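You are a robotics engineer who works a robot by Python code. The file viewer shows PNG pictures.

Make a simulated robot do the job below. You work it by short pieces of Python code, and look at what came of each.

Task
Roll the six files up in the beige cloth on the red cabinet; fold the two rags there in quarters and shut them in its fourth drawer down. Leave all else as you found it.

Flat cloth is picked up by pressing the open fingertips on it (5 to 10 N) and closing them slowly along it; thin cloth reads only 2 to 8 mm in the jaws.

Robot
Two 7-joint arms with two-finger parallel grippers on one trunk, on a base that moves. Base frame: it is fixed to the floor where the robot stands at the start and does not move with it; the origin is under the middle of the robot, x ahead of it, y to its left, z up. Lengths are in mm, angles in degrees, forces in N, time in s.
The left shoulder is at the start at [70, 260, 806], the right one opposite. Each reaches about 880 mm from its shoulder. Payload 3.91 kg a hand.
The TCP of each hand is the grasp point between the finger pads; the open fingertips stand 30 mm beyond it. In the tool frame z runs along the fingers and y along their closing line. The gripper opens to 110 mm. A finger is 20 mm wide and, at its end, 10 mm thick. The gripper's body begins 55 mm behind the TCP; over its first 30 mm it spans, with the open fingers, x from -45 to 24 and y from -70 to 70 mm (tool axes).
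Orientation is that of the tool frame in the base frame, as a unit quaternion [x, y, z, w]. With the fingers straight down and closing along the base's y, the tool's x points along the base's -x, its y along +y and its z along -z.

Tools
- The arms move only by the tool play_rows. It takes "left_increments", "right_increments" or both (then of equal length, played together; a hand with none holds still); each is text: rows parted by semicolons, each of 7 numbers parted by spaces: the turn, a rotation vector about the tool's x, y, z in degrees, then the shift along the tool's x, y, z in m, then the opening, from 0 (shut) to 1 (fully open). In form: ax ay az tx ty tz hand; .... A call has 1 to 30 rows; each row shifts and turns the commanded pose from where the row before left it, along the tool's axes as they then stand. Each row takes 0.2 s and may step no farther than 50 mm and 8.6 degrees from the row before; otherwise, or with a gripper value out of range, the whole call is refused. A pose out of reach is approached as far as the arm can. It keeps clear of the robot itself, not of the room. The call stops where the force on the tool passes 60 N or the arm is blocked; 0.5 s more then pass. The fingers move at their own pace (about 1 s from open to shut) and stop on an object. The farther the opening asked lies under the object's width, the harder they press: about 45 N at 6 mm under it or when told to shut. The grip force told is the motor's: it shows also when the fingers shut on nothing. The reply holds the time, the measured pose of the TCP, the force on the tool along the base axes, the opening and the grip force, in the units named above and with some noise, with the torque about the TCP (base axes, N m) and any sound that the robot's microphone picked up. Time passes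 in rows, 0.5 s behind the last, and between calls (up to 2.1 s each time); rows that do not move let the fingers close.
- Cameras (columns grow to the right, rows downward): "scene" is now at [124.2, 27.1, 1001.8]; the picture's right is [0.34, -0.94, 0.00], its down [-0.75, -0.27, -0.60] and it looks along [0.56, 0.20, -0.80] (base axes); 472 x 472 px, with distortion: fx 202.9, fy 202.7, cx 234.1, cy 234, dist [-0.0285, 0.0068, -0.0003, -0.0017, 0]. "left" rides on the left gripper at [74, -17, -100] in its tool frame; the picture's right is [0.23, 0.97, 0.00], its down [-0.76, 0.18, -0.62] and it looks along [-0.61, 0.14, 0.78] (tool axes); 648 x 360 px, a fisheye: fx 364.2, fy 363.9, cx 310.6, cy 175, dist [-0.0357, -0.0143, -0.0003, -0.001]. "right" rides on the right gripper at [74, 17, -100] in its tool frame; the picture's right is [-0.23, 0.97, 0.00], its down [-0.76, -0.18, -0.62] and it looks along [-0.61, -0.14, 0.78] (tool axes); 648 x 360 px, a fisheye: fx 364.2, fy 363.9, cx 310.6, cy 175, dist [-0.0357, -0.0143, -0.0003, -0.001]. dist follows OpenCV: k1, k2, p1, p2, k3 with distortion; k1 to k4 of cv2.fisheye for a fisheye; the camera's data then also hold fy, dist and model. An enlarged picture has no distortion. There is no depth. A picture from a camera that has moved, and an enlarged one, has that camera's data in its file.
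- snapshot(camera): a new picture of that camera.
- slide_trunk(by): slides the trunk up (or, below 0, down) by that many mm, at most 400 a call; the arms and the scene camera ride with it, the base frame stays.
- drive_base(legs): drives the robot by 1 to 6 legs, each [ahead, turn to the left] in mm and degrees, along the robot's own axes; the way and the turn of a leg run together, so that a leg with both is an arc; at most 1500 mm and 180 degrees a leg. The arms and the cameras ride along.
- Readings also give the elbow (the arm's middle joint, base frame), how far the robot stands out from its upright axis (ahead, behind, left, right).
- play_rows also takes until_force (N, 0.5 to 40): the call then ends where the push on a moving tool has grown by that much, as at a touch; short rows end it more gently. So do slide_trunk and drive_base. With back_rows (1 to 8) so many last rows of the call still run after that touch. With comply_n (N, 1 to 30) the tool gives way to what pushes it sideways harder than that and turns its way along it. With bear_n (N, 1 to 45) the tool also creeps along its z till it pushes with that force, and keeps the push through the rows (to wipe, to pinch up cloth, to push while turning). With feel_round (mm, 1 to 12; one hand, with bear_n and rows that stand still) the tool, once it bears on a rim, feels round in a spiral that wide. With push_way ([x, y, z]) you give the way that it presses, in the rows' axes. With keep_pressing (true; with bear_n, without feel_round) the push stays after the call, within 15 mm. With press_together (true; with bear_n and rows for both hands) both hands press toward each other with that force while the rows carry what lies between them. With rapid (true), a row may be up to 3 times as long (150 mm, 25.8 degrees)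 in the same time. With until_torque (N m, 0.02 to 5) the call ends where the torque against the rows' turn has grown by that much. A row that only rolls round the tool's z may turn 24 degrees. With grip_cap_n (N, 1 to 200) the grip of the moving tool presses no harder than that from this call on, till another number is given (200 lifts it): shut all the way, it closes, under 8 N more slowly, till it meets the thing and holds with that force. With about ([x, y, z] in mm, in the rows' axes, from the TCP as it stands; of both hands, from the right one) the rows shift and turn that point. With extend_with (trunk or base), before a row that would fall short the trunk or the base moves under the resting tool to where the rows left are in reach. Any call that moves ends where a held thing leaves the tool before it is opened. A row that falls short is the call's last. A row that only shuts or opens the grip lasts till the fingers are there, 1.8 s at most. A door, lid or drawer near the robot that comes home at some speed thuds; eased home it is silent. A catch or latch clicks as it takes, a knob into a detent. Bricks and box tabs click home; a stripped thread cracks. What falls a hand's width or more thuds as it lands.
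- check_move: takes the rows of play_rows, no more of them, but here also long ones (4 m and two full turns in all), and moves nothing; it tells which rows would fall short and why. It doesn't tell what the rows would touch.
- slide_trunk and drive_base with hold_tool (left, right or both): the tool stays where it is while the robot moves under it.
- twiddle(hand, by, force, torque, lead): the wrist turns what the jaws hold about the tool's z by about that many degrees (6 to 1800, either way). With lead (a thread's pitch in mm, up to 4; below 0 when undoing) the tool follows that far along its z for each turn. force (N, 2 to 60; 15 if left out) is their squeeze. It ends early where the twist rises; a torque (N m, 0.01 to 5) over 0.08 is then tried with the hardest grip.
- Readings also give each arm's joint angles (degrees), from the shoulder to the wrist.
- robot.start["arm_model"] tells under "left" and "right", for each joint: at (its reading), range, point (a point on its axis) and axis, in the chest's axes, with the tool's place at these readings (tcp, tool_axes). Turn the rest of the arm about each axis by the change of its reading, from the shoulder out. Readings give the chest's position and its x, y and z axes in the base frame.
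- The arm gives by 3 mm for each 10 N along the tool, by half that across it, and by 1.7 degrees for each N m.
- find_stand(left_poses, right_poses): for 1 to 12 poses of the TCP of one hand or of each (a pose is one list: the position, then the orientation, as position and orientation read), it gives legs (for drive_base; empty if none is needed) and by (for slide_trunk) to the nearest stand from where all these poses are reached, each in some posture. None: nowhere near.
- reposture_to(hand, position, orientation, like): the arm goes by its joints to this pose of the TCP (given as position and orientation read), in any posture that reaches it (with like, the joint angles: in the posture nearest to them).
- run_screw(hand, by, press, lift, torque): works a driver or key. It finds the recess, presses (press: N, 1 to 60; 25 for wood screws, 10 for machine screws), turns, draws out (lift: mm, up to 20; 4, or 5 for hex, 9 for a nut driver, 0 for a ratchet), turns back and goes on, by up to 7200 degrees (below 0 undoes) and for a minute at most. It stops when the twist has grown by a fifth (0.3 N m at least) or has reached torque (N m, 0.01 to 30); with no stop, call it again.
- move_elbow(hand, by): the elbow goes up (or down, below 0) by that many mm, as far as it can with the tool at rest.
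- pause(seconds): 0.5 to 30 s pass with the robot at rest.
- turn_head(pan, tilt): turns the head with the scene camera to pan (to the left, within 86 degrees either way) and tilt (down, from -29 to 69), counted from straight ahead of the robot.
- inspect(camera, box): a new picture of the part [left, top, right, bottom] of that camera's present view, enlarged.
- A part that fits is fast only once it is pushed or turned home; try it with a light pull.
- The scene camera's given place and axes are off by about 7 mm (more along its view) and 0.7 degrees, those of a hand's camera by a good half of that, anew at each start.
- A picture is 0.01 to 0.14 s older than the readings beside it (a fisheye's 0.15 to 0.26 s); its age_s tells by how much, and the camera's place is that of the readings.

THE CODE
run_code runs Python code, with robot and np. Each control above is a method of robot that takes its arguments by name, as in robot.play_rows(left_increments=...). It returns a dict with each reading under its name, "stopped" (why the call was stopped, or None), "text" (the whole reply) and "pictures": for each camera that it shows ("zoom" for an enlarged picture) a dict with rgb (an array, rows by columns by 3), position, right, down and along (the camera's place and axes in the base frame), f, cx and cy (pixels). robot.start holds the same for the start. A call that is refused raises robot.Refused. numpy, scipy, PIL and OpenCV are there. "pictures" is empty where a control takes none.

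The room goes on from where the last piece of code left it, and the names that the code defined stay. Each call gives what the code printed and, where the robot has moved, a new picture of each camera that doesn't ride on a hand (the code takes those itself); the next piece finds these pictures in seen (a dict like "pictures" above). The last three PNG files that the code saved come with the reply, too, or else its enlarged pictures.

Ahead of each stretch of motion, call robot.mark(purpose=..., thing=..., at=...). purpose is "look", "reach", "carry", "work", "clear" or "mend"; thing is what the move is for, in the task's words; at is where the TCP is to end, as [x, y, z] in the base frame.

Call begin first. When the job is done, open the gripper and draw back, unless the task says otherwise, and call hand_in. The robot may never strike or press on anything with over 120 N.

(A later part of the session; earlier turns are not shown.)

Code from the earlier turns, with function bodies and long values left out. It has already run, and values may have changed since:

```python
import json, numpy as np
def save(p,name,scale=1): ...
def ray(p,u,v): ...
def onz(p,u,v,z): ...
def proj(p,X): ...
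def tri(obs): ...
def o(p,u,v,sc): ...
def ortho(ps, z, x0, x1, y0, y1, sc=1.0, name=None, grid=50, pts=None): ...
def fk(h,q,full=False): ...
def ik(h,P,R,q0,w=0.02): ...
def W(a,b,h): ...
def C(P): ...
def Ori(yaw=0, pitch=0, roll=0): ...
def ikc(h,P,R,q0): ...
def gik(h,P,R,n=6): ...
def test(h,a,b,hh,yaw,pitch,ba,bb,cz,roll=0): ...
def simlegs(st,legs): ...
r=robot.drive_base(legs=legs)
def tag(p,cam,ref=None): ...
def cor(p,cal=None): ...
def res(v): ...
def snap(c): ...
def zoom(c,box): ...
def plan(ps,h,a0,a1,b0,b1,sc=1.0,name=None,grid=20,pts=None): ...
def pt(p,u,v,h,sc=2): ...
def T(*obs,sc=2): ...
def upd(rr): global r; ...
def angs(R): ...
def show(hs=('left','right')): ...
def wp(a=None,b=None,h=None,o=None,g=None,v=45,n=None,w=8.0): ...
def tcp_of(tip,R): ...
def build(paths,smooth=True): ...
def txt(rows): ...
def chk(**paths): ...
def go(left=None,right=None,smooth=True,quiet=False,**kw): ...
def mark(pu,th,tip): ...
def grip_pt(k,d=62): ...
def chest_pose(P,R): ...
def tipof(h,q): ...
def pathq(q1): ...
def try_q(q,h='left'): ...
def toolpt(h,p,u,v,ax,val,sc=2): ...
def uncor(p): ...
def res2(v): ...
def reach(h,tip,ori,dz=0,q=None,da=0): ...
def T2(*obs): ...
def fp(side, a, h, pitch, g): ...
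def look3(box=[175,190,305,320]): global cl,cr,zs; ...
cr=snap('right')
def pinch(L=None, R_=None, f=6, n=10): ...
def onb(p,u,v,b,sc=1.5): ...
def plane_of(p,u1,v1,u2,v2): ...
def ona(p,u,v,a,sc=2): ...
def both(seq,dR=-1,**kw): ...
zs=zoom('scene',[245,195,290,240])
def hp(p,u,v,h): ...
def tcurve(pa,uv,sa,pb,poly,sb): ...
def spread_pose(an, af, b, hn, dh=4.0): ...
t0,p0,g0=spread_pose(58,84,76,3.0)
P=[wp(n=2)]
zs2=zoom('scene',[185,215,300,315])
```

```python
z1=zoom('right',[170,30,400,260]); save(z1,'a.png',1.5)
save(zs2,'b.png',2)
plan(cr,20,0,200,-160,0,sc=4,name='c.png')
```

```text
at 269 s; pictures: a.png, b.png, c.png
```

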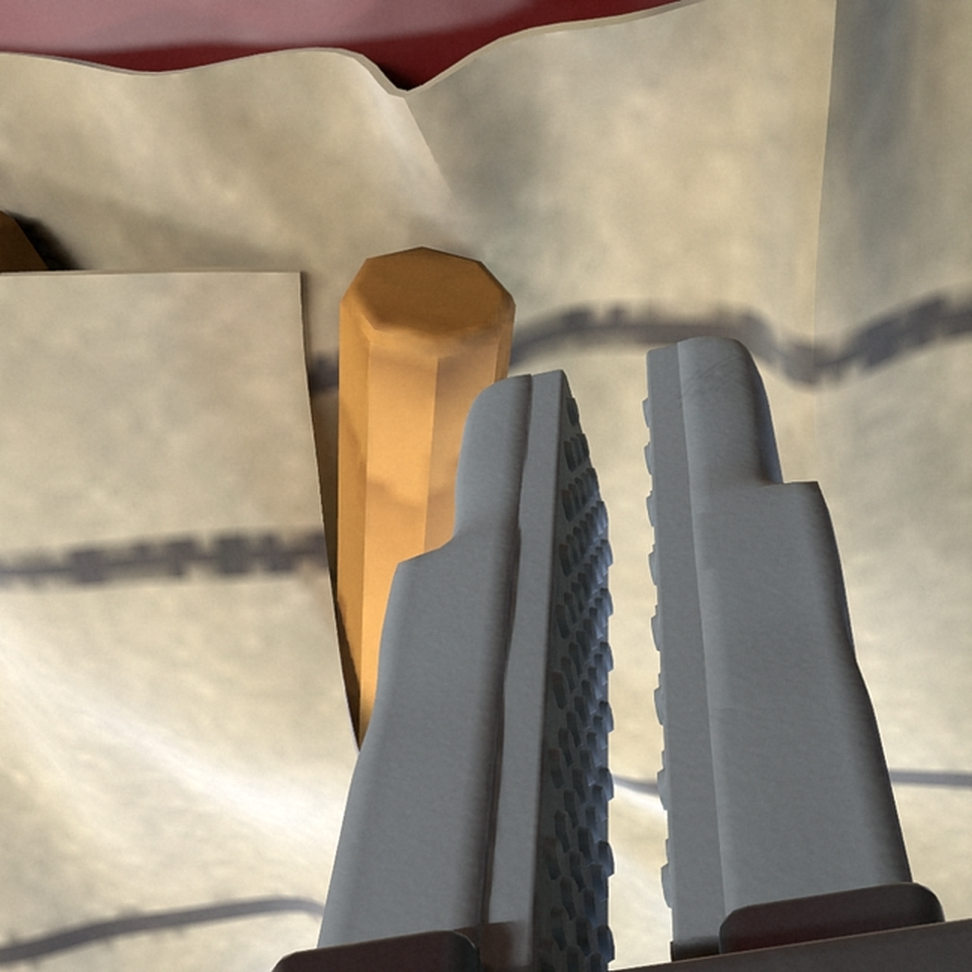

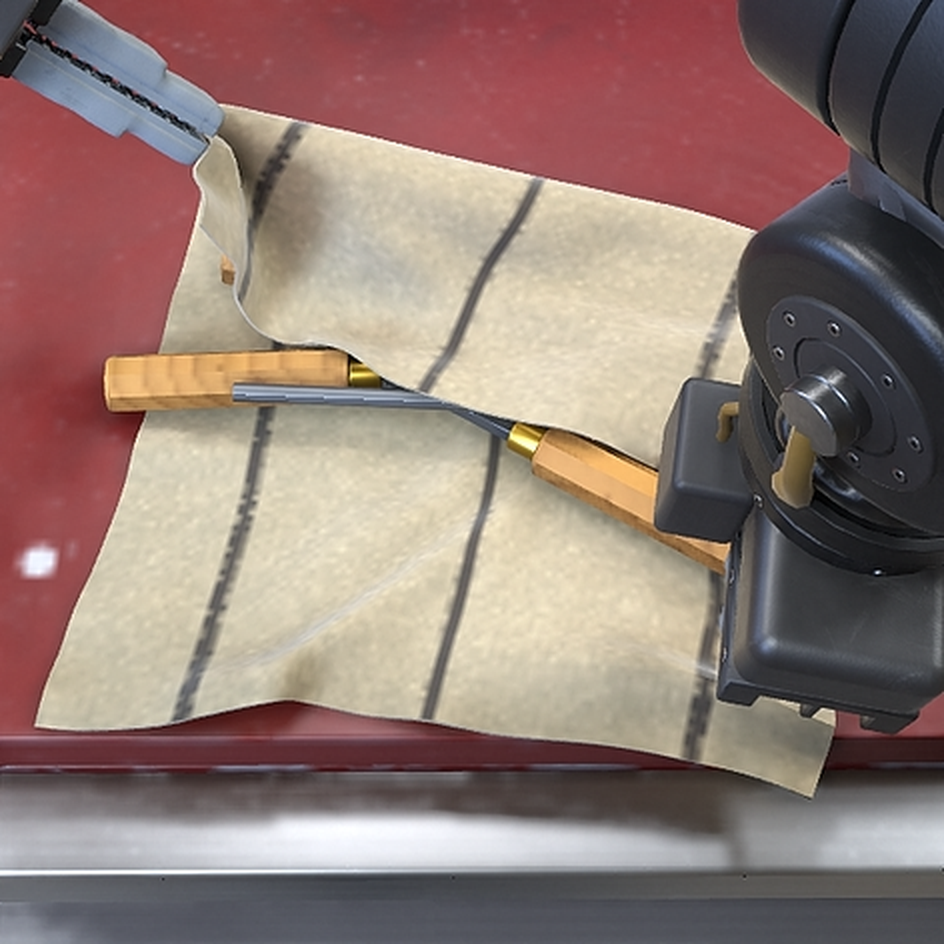

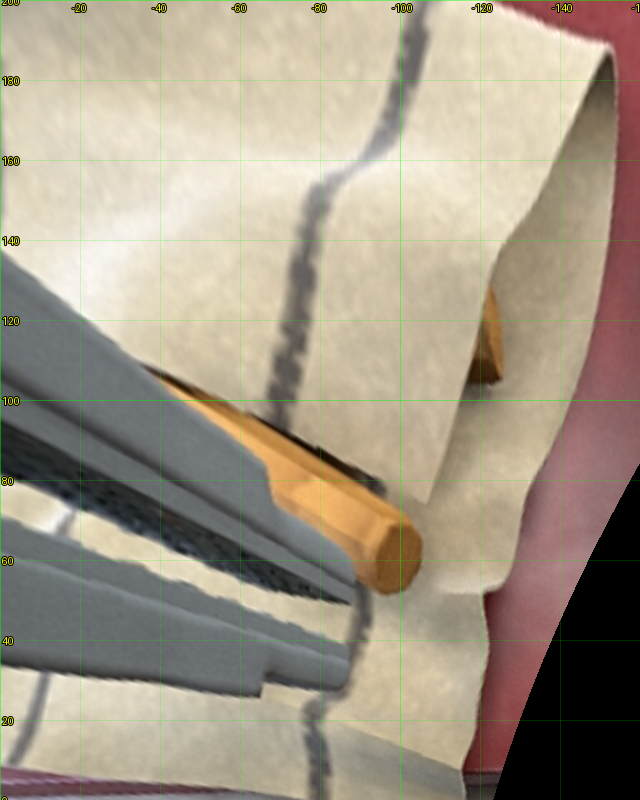

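```python
mark('mend','square file (one of the six files)',(70,-81,9))
go(right=[wp(69.5,-80.5,36,o=(59,0),g=29),wp(69.5,-80.5,9,v=10)],quiet=True)
rr=go(right=[wp(g=0,n=5),wp(n=2)],grip_cap_n=15)
look3()
```

```text
right tip [ 69.6 -81.1   8.5] ypr [58.8  0.1  0.1] open 18.8 grip 13.0 F [-0.2  0.2 -0.1] q [ 105   14 -115  122  -64    2  137]
t 273.2 stopped None ["right joints allow a turn about the tool's z of: [30.0, -310.0]"]
at 273 s; pictures: scene, a.png, b.png
```

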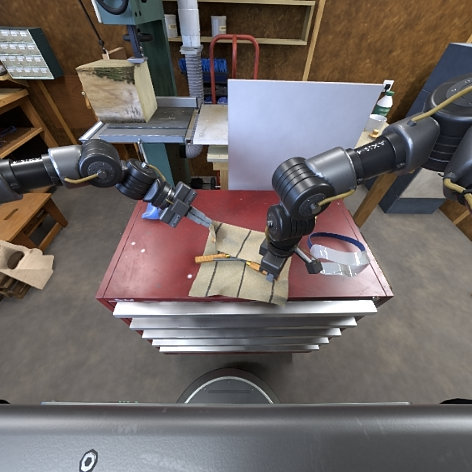

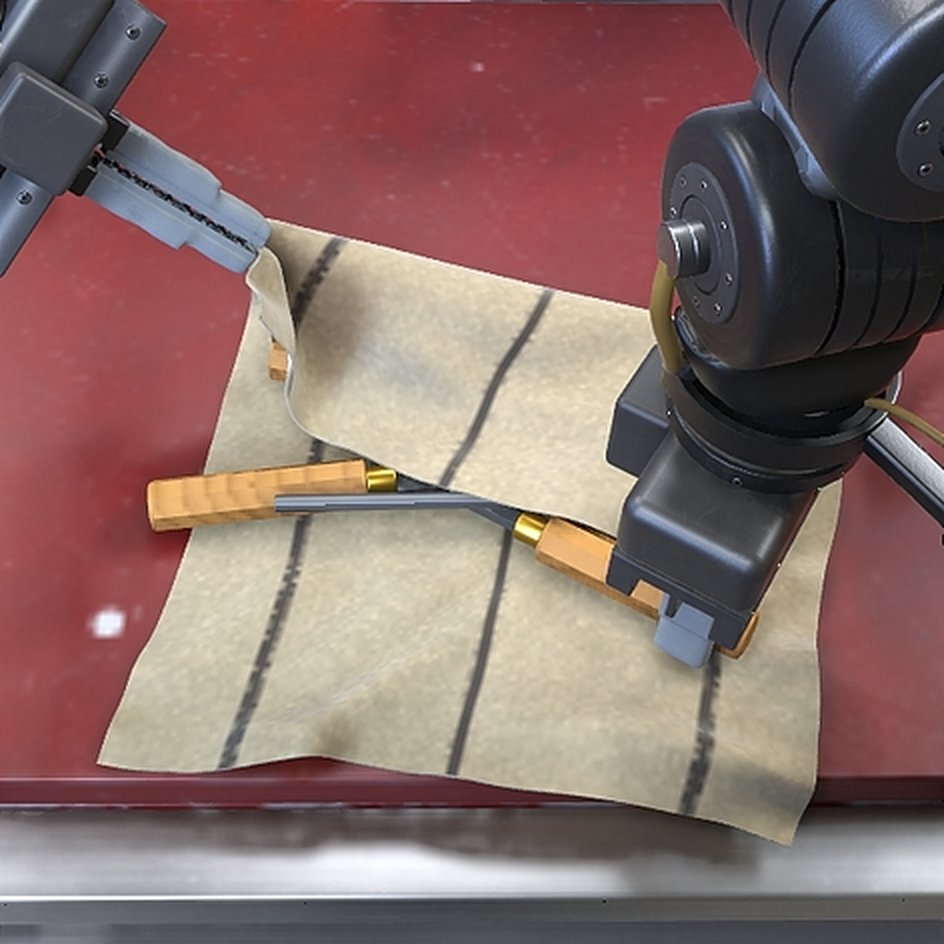

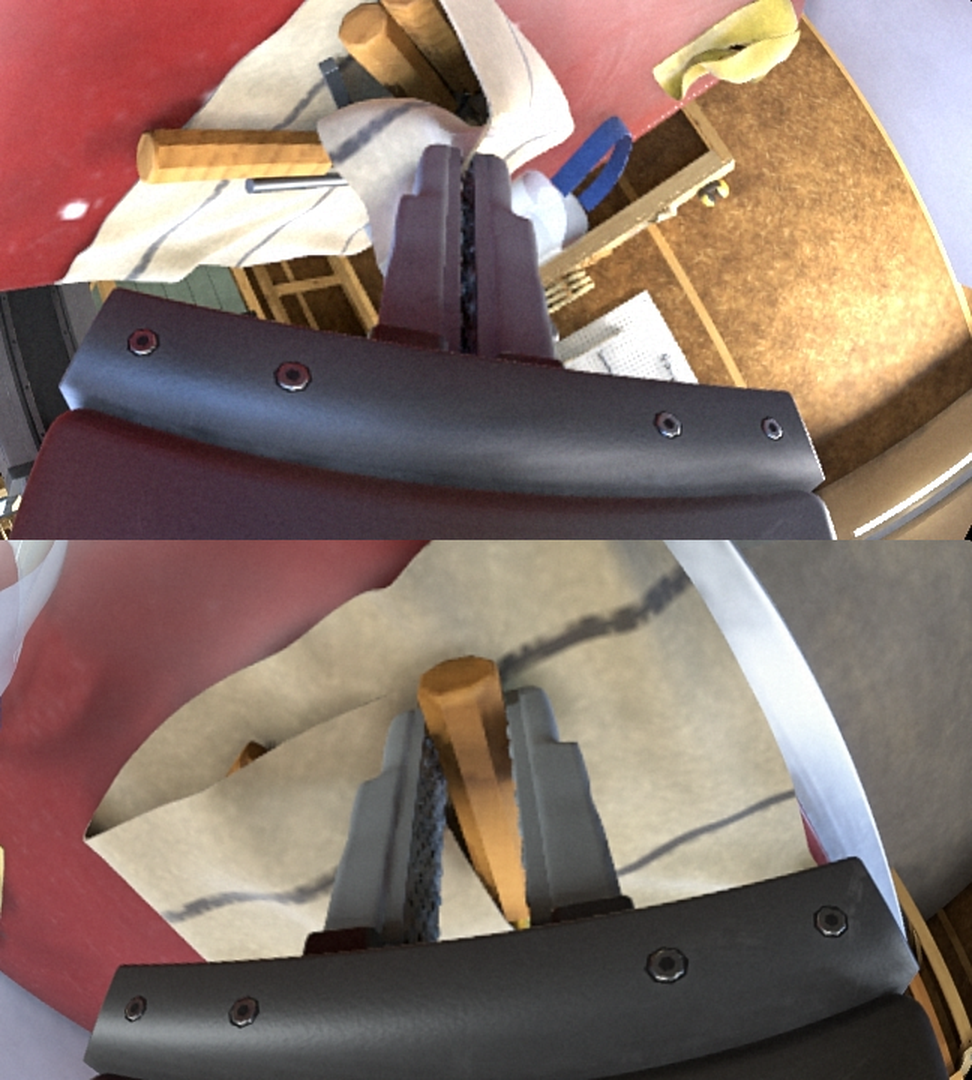

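```python
P=[wp(65,-89,12,n=2),wp(18,-170,13,v=9)]
chk(right=P)
mark('mend','square file (one of the six files)',(18,-170,13))
rr=go(right=P,smooth=False)
look3([175,190,315,330])
```

```text
{'right': 13}
every row is in reach
right tip [  18.7 -170.3   13.5] ypr [58.8 -0.1 -0.1] open 18.8 grip 13.1 F [-0.4  0.2 -1.8] q [ 107   27 -118  139  -65   -4  139]
t 276.3 stopped None ["right joints allow a turn about the tool's z of: [30.0, -310.0]"]
at 276 s; pictures: scene, a.png, b.png
```

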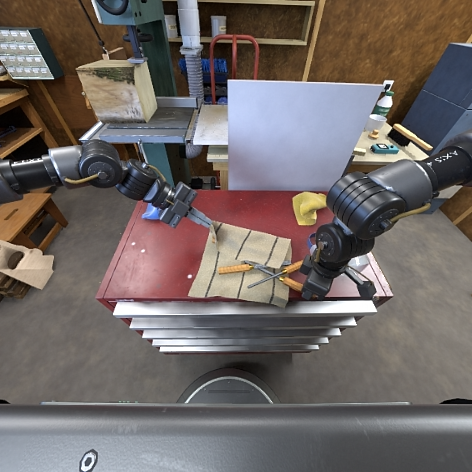

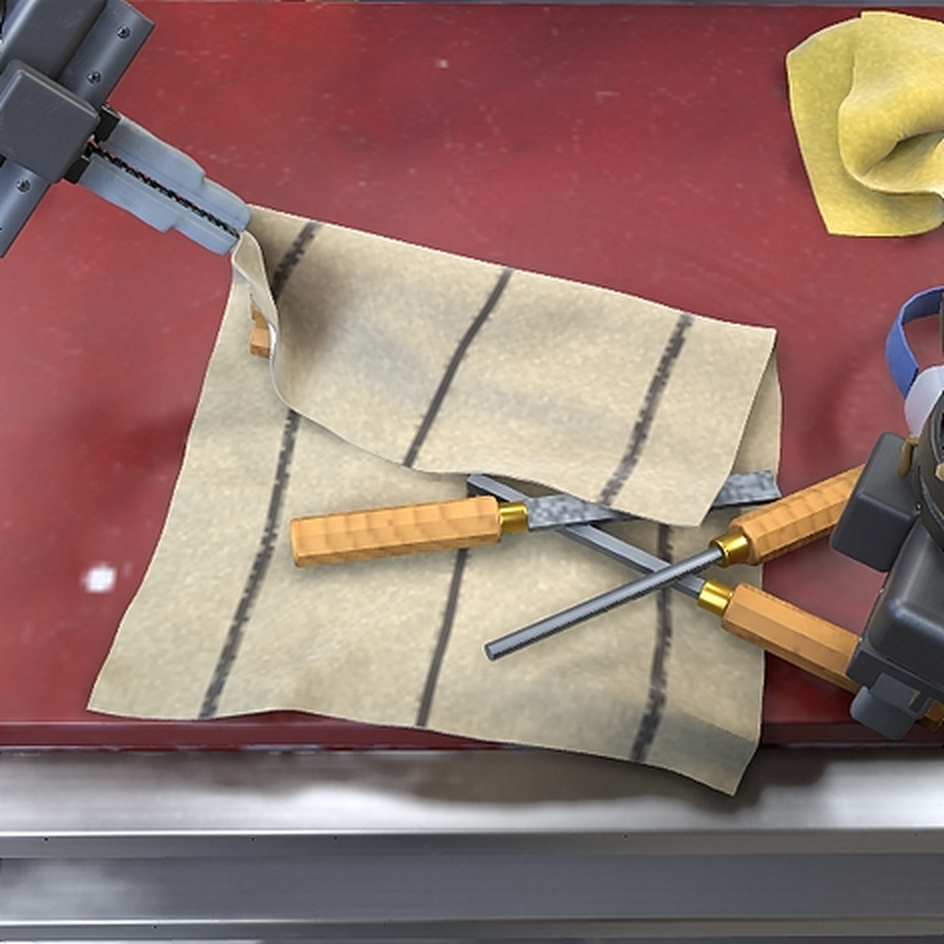

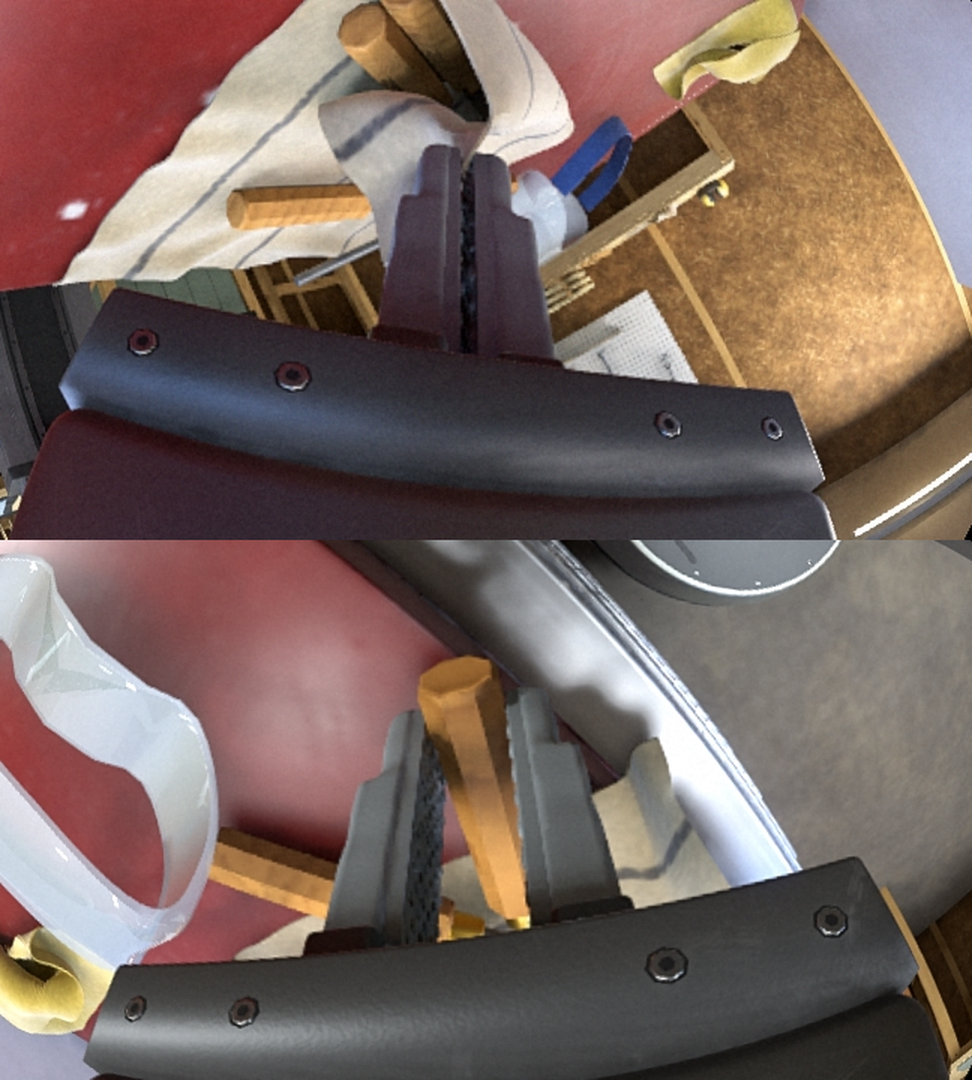

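```python
mark('mend','six files',(34,-143,9))
go(right=[wp(34,-143,13,v=8),wp(34,-143,9,n=1)],smooth=False,quiet=True)
rr=go(right=[wp(g=30,n=3),wp(36,-145,45,v=14),wp(75,-160,62,o=(110,0),g=30)])
look3([175,180,345,330])
```

```text
right tip [  74.9 -159.3   61.5] ypr [110.2  -0.2  -0.1] open 29.8 grip 0.1 F [-0.6  0.2 -0.4] q [ 114   27 -116  128  -66    8   78]
t 281.0 stopped None ["right joints allow a turn about the tool's z of: [90.0, -250.0]"]
at 281 s; pictures: scene, a.png, b.png
```

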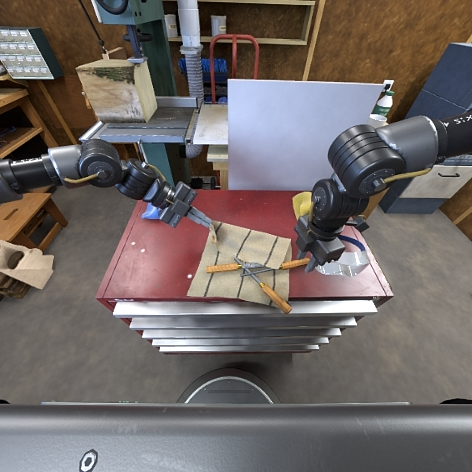

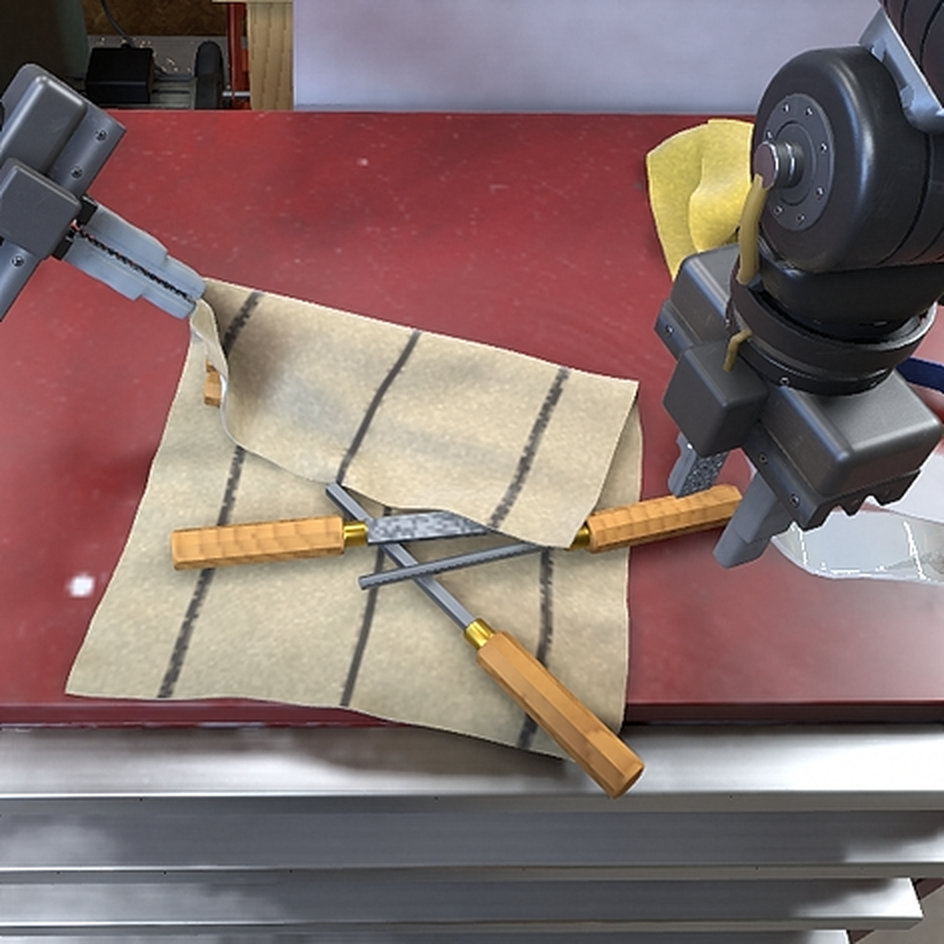

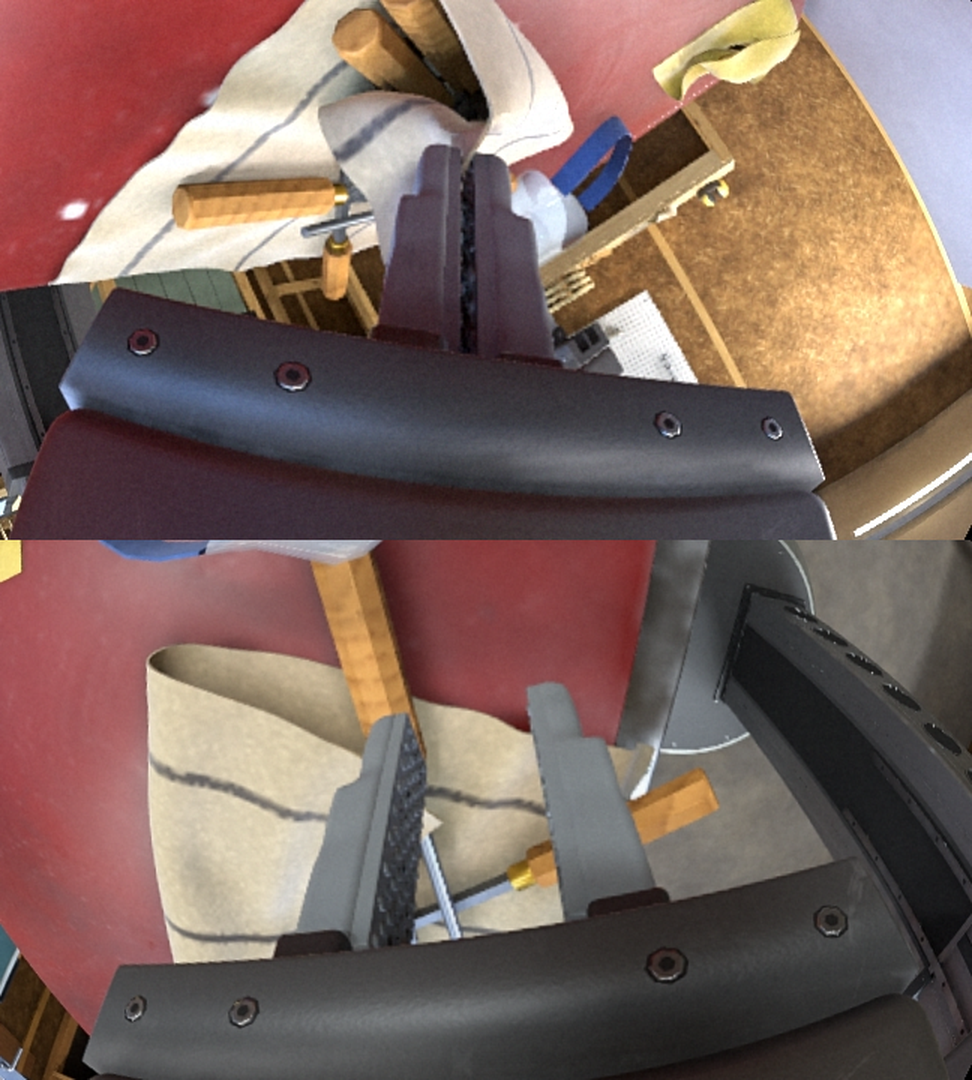

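```python
zs2=zoom('scene',[200,215,345,330])
plan(zs2,12,-60,240,-260,120,sc=2.6,name='a.png')
z1=zoom('right',[130,0,510,290]); save(z1,'b.png',1.5)
zg=zoom('scene',[290,215,385,300]); save(zg,'c.png',2)
```

```text
at 281 s; pictures: a.png, b.png, c.png
```

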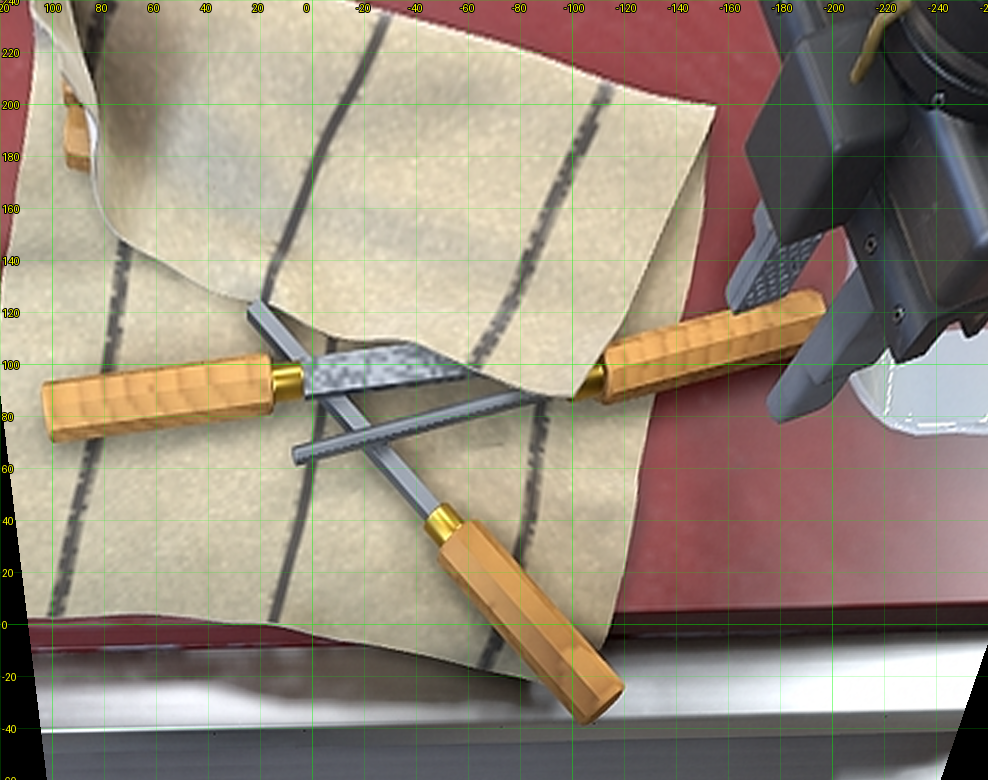

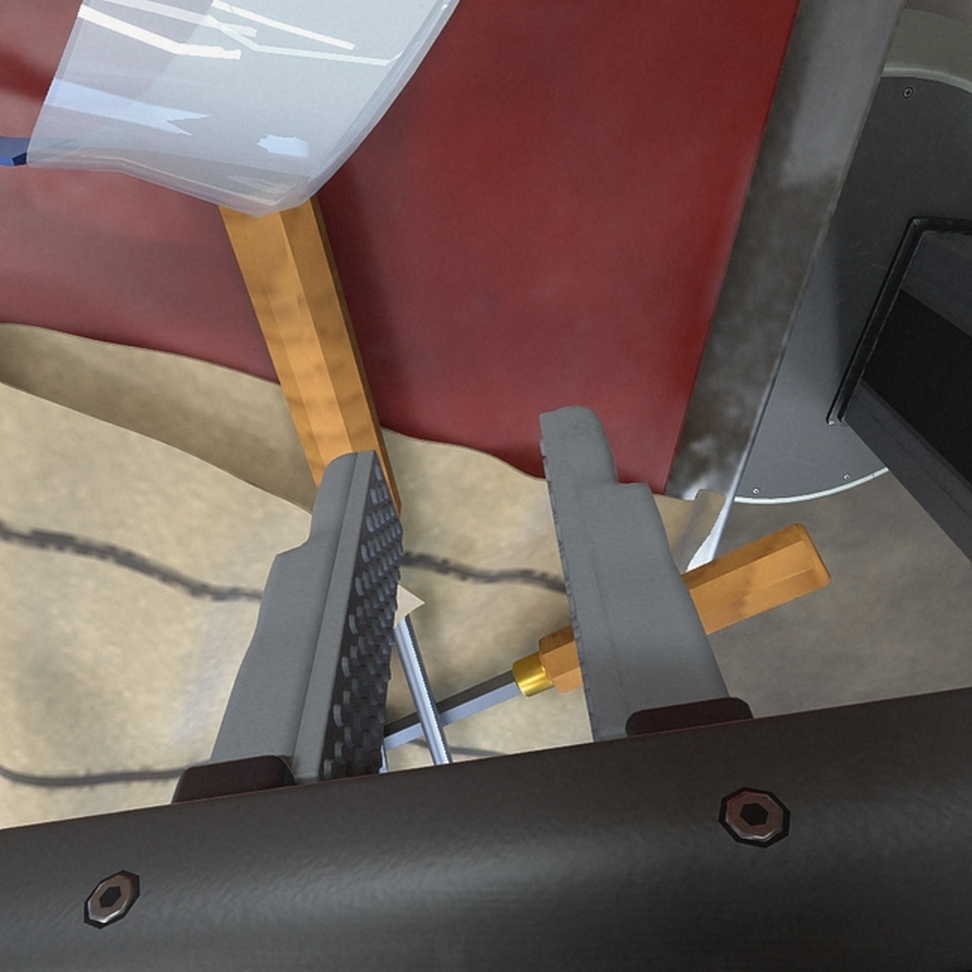

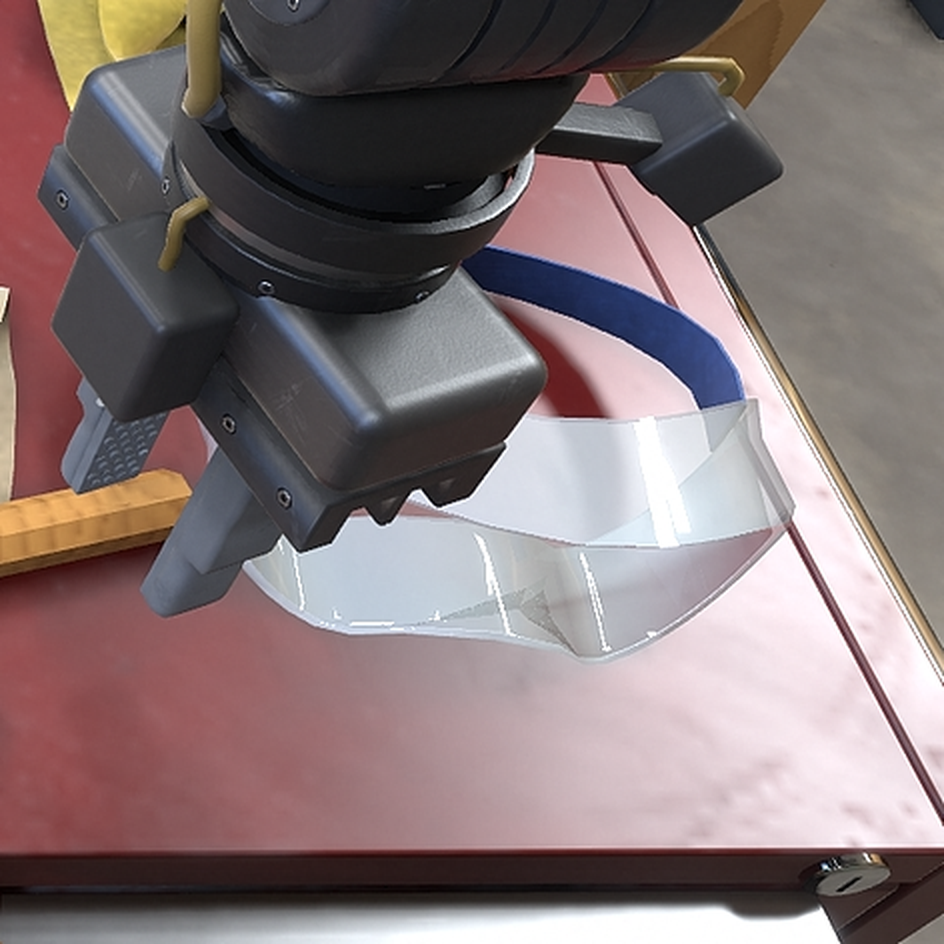

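```python
P=[wp(235,92,84,o=(-105,0,-48),n=5),wp(296,84,55,o=(-45,0,-48),n=8)]
chk(left=P)
mark('mend','beige cloth',(296,84,55))
rr=go(left=P)
look3([165,170,325,330])
```

```text
{'left': 13}
every row is in reach
left tip [296.3  83.5  54.9] ypr [-44.9  -0.2 -48.1] open 1.6 grip 45.9 F [ 0.7 -0.2 -0.3] q [ 82  24 -83  66 -56  27  93]
t 284.0 stopped None ["left joints allow a turn about the tool's z of: [310.0, -90.0]"]
at 284 s; pictures: scene, a.png, b.png
```

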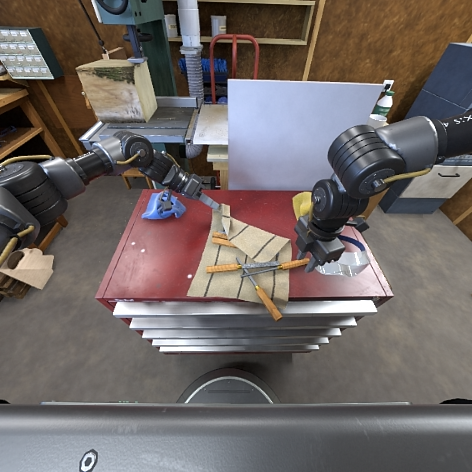

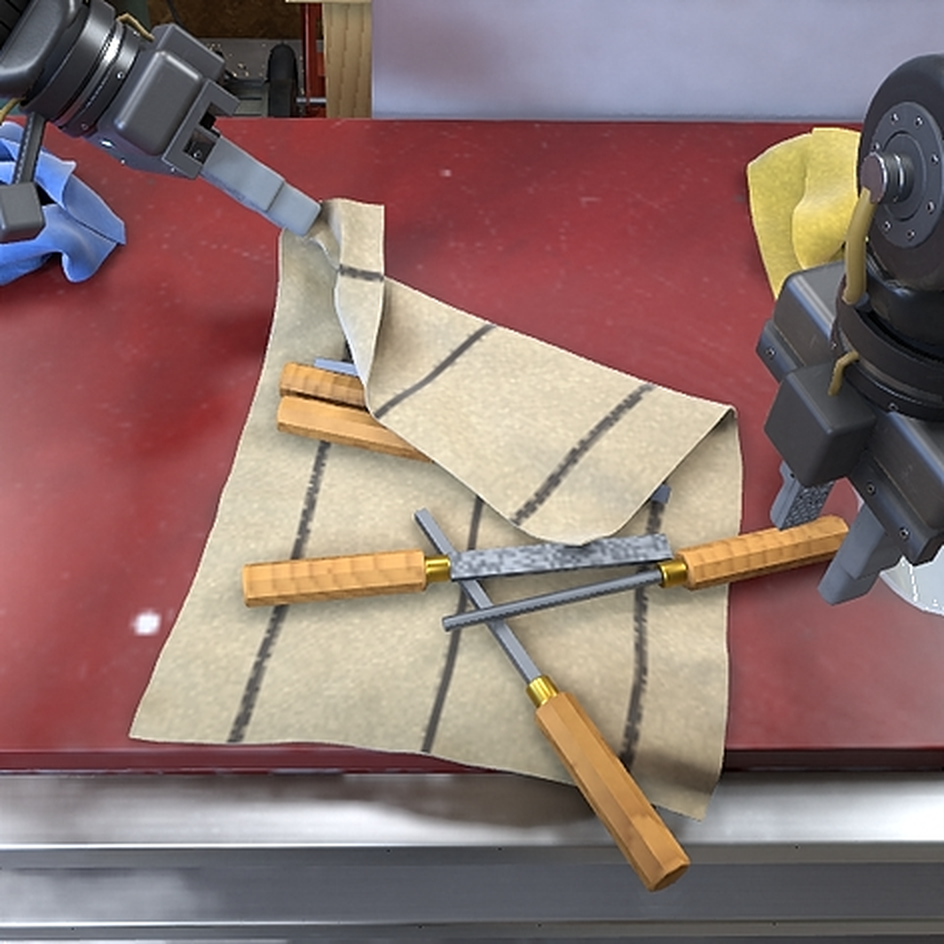

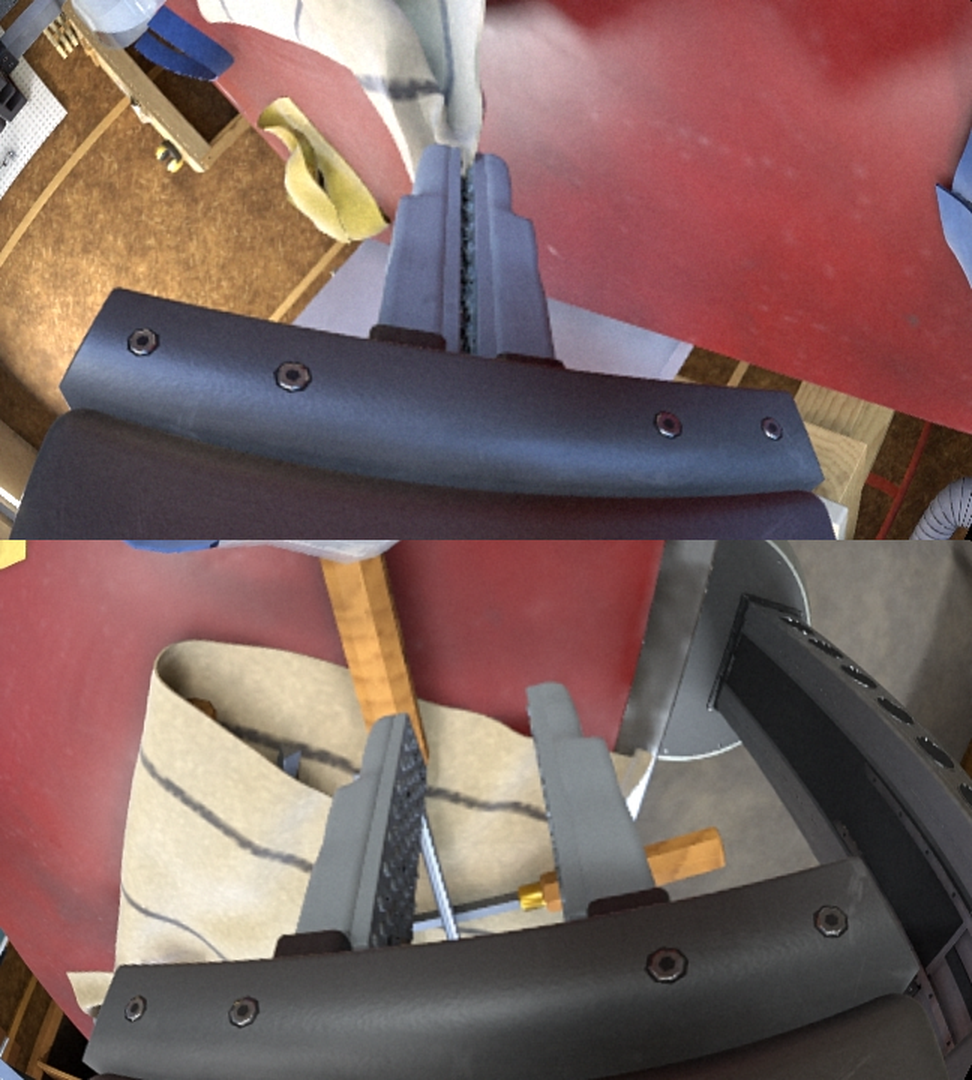

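```python
za=zoom('scene',[200,215,330,335])
upd(robot.pause(seconds=2))
zs2=zoom('scene',[200,215,330,335])
print(np.abs(za['rgb'].astype(int)-zs2['rgb']).max(axis=2).__gt__(60).sum())
plan(zs2,12,-80,260,-240,130,sc=2.6,name='a.png')
save(zs2,'b.png',2)
```

```text
2301
at 286 s; pictures: scene, a.png, b.png
```

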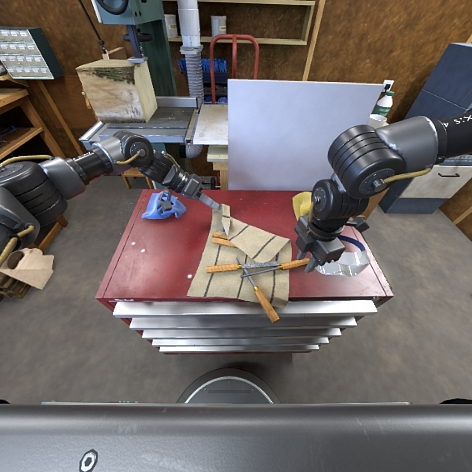

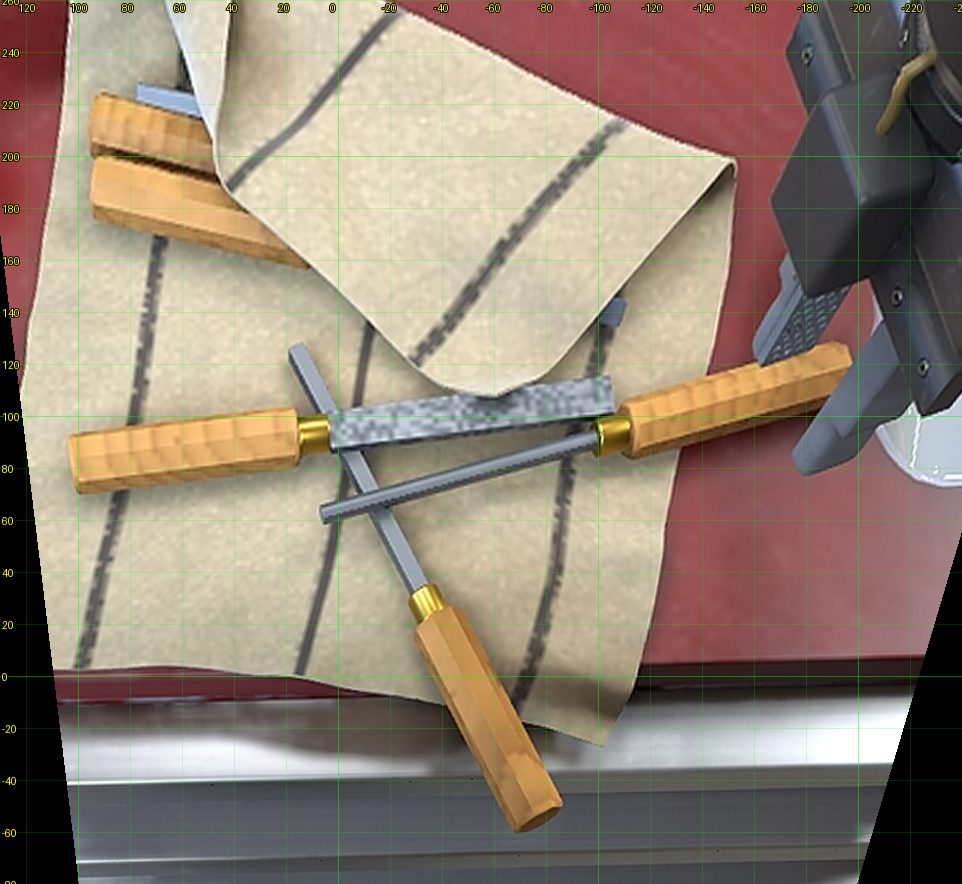

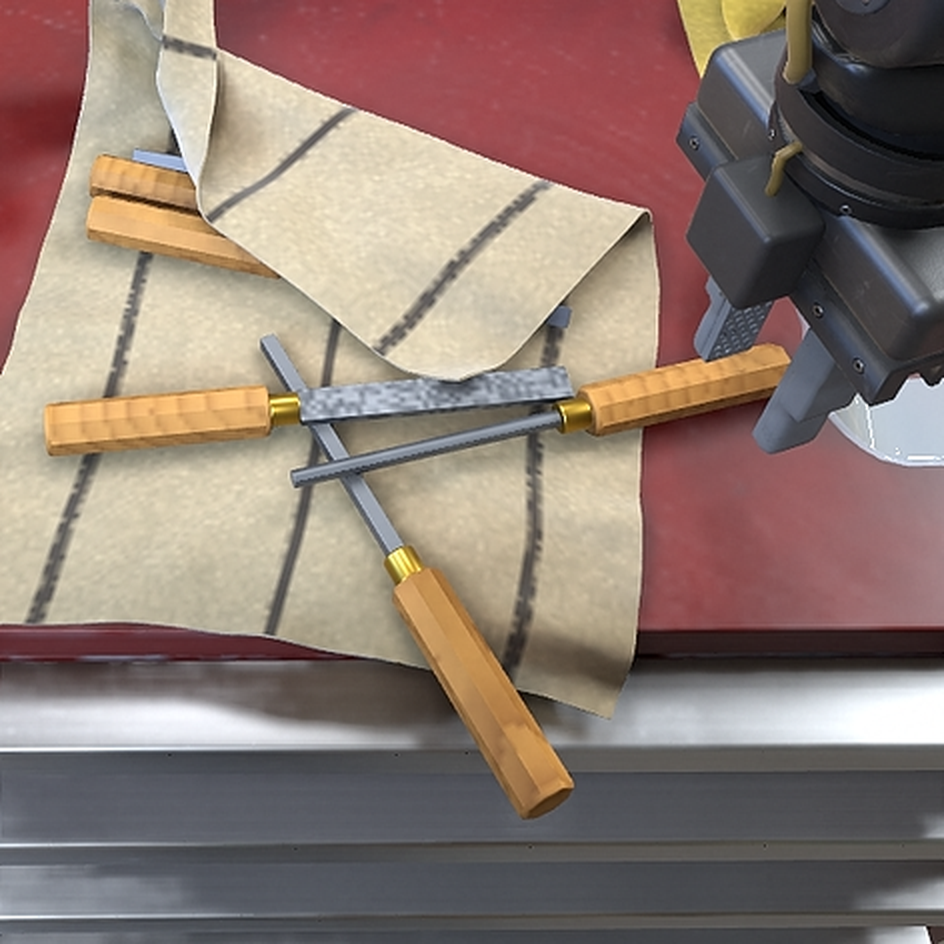

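```python
mark('mend','square file (one of the six files)',(-2,-34,7))
rr=go(right=[wp(-2,-34,36,o=(196,0),g=84,w=8.4),wp(-2,-34,7,v=16),wp(g=0,n=6),wp(n=1)],grip_cap_n=25)
look3([175,180,335,340])
```

```text
right tip [ -1.5 -33.8   6.7] ypr [-164.3    0.1    0.1] open 18.4 grip 21.4 F [-0.6  0.4 -0.2] q [ 106    3 -113  131  -63   -2   19]
t 293.0 stopped None ["right joints allow a turn about the tool's z of: [150.0, -190.0]"]
at 293 s; pictures: scene, a.png, b.png
```

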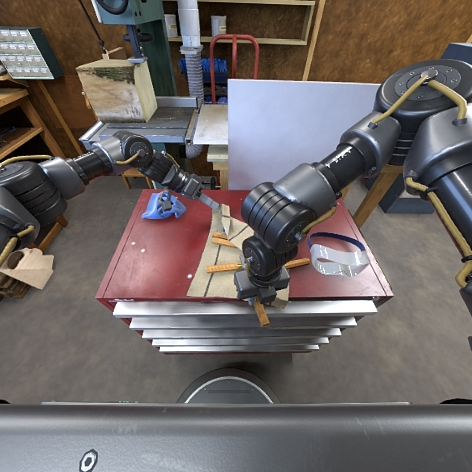

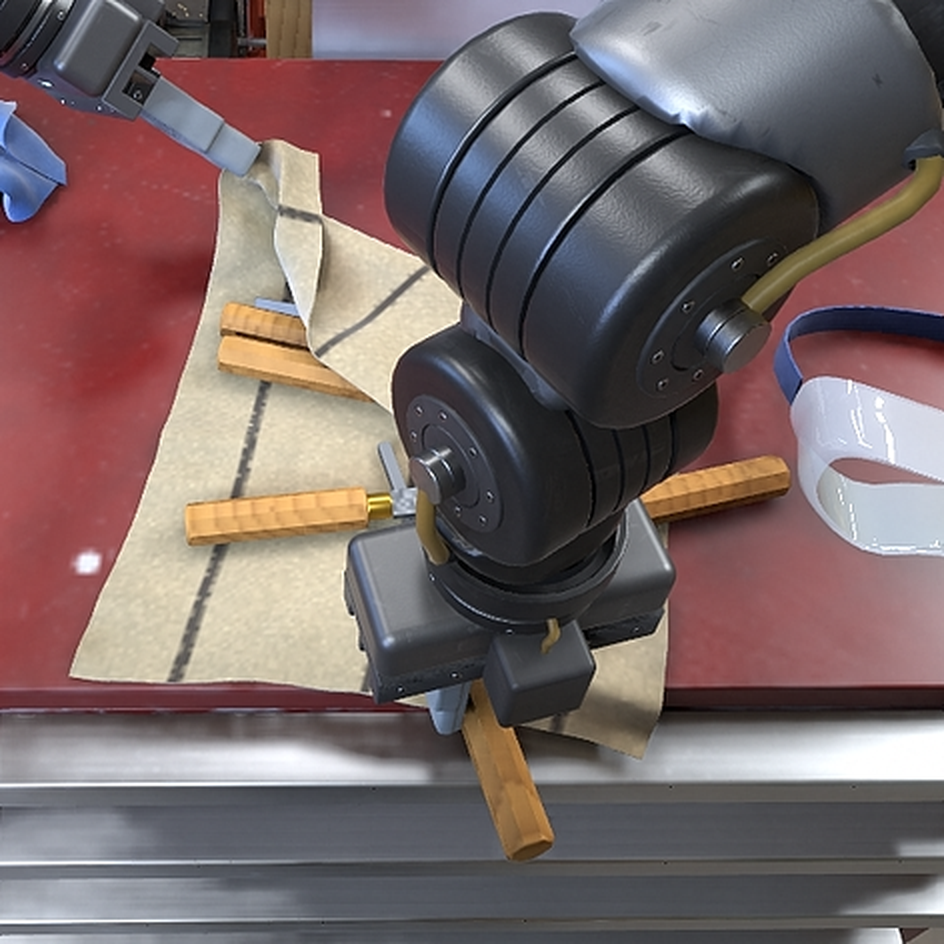

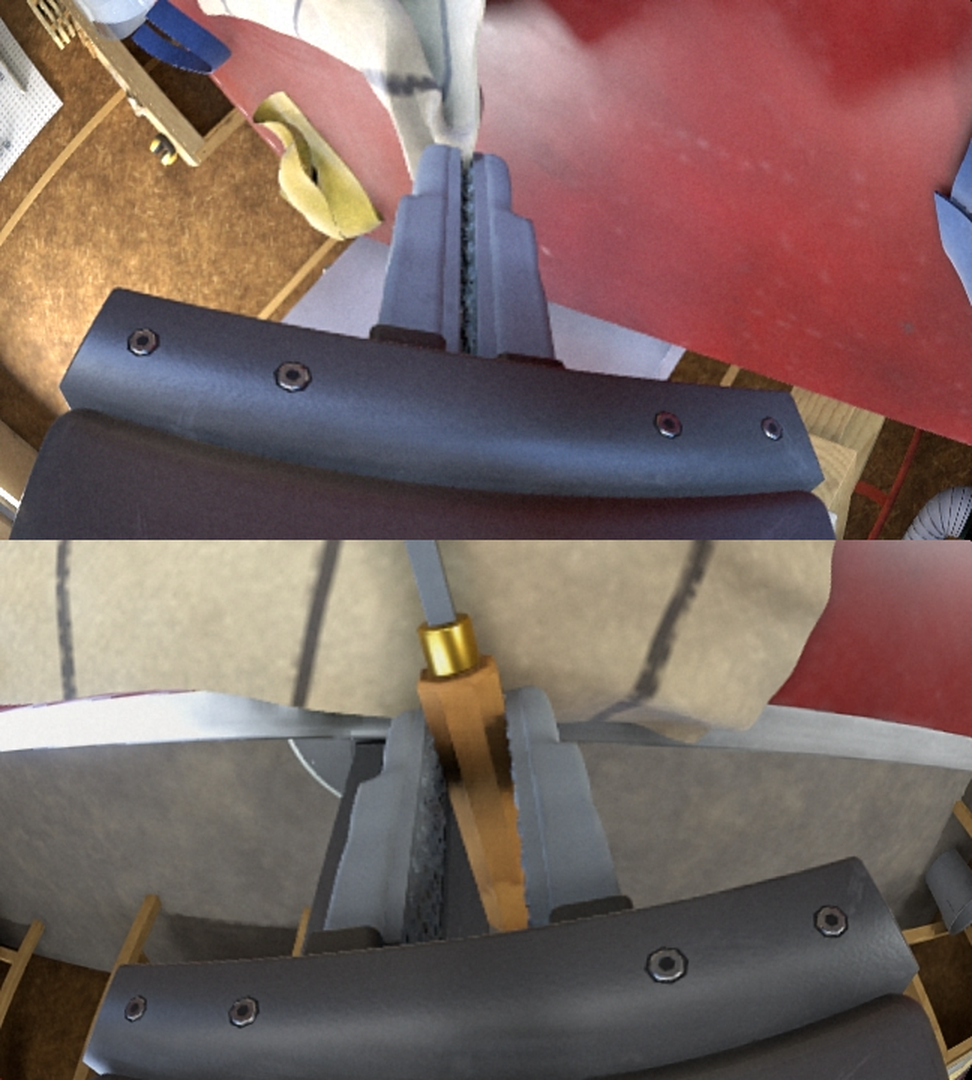

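```python
for h in (8,11.5,15):
    print(h,'ferrule front',pt(cr,444,84,h,1.5).round(1),'shoulder',pt(cr,457,132,h,1.5).round(1),'blade',pt(cr,425,2,h,1.5).round(1),'tip',pt(zs,383,445,h,2).round(1),'butt',pt(zs,530,848,h,2).round(1))
z2=zoom('scene',[222,245,262,285]); save(z2,'a.png',2)
print(r['right_wrist_torque'] if 'right_wrist_torque' in r else [k for k in r if 'right' in k])
```

```text
8 ferrule front [ 28.4 -24.8   8. ] shoulder [ 15.9 -28.3   8. ] blade [ 48.4 -20.1   8. ] tip [132.6   6.3   8. ] butt [-62.4 -51.9   8. ]
11.5 ferrule front [ 29.7 -24.9  11.5] shoulder [ 17.5 -28.3  11.5] blade [ 49.1 -20.3  11.5] tip [130.3   6.4  11.5] butt [-63.4 -51.4  11.5]
15 ferrule front [ 30.9 -25.1  15. ] shoulder [ 19.1 -28.3  15. ] blade [ 49.8 -20.6  15. ] tip [127.9   6.6  15. ] butt [-64.4 -50.8  15. ]
[-0.01, -0.08, 0.02]
at 293 s; pictures: a.png
```

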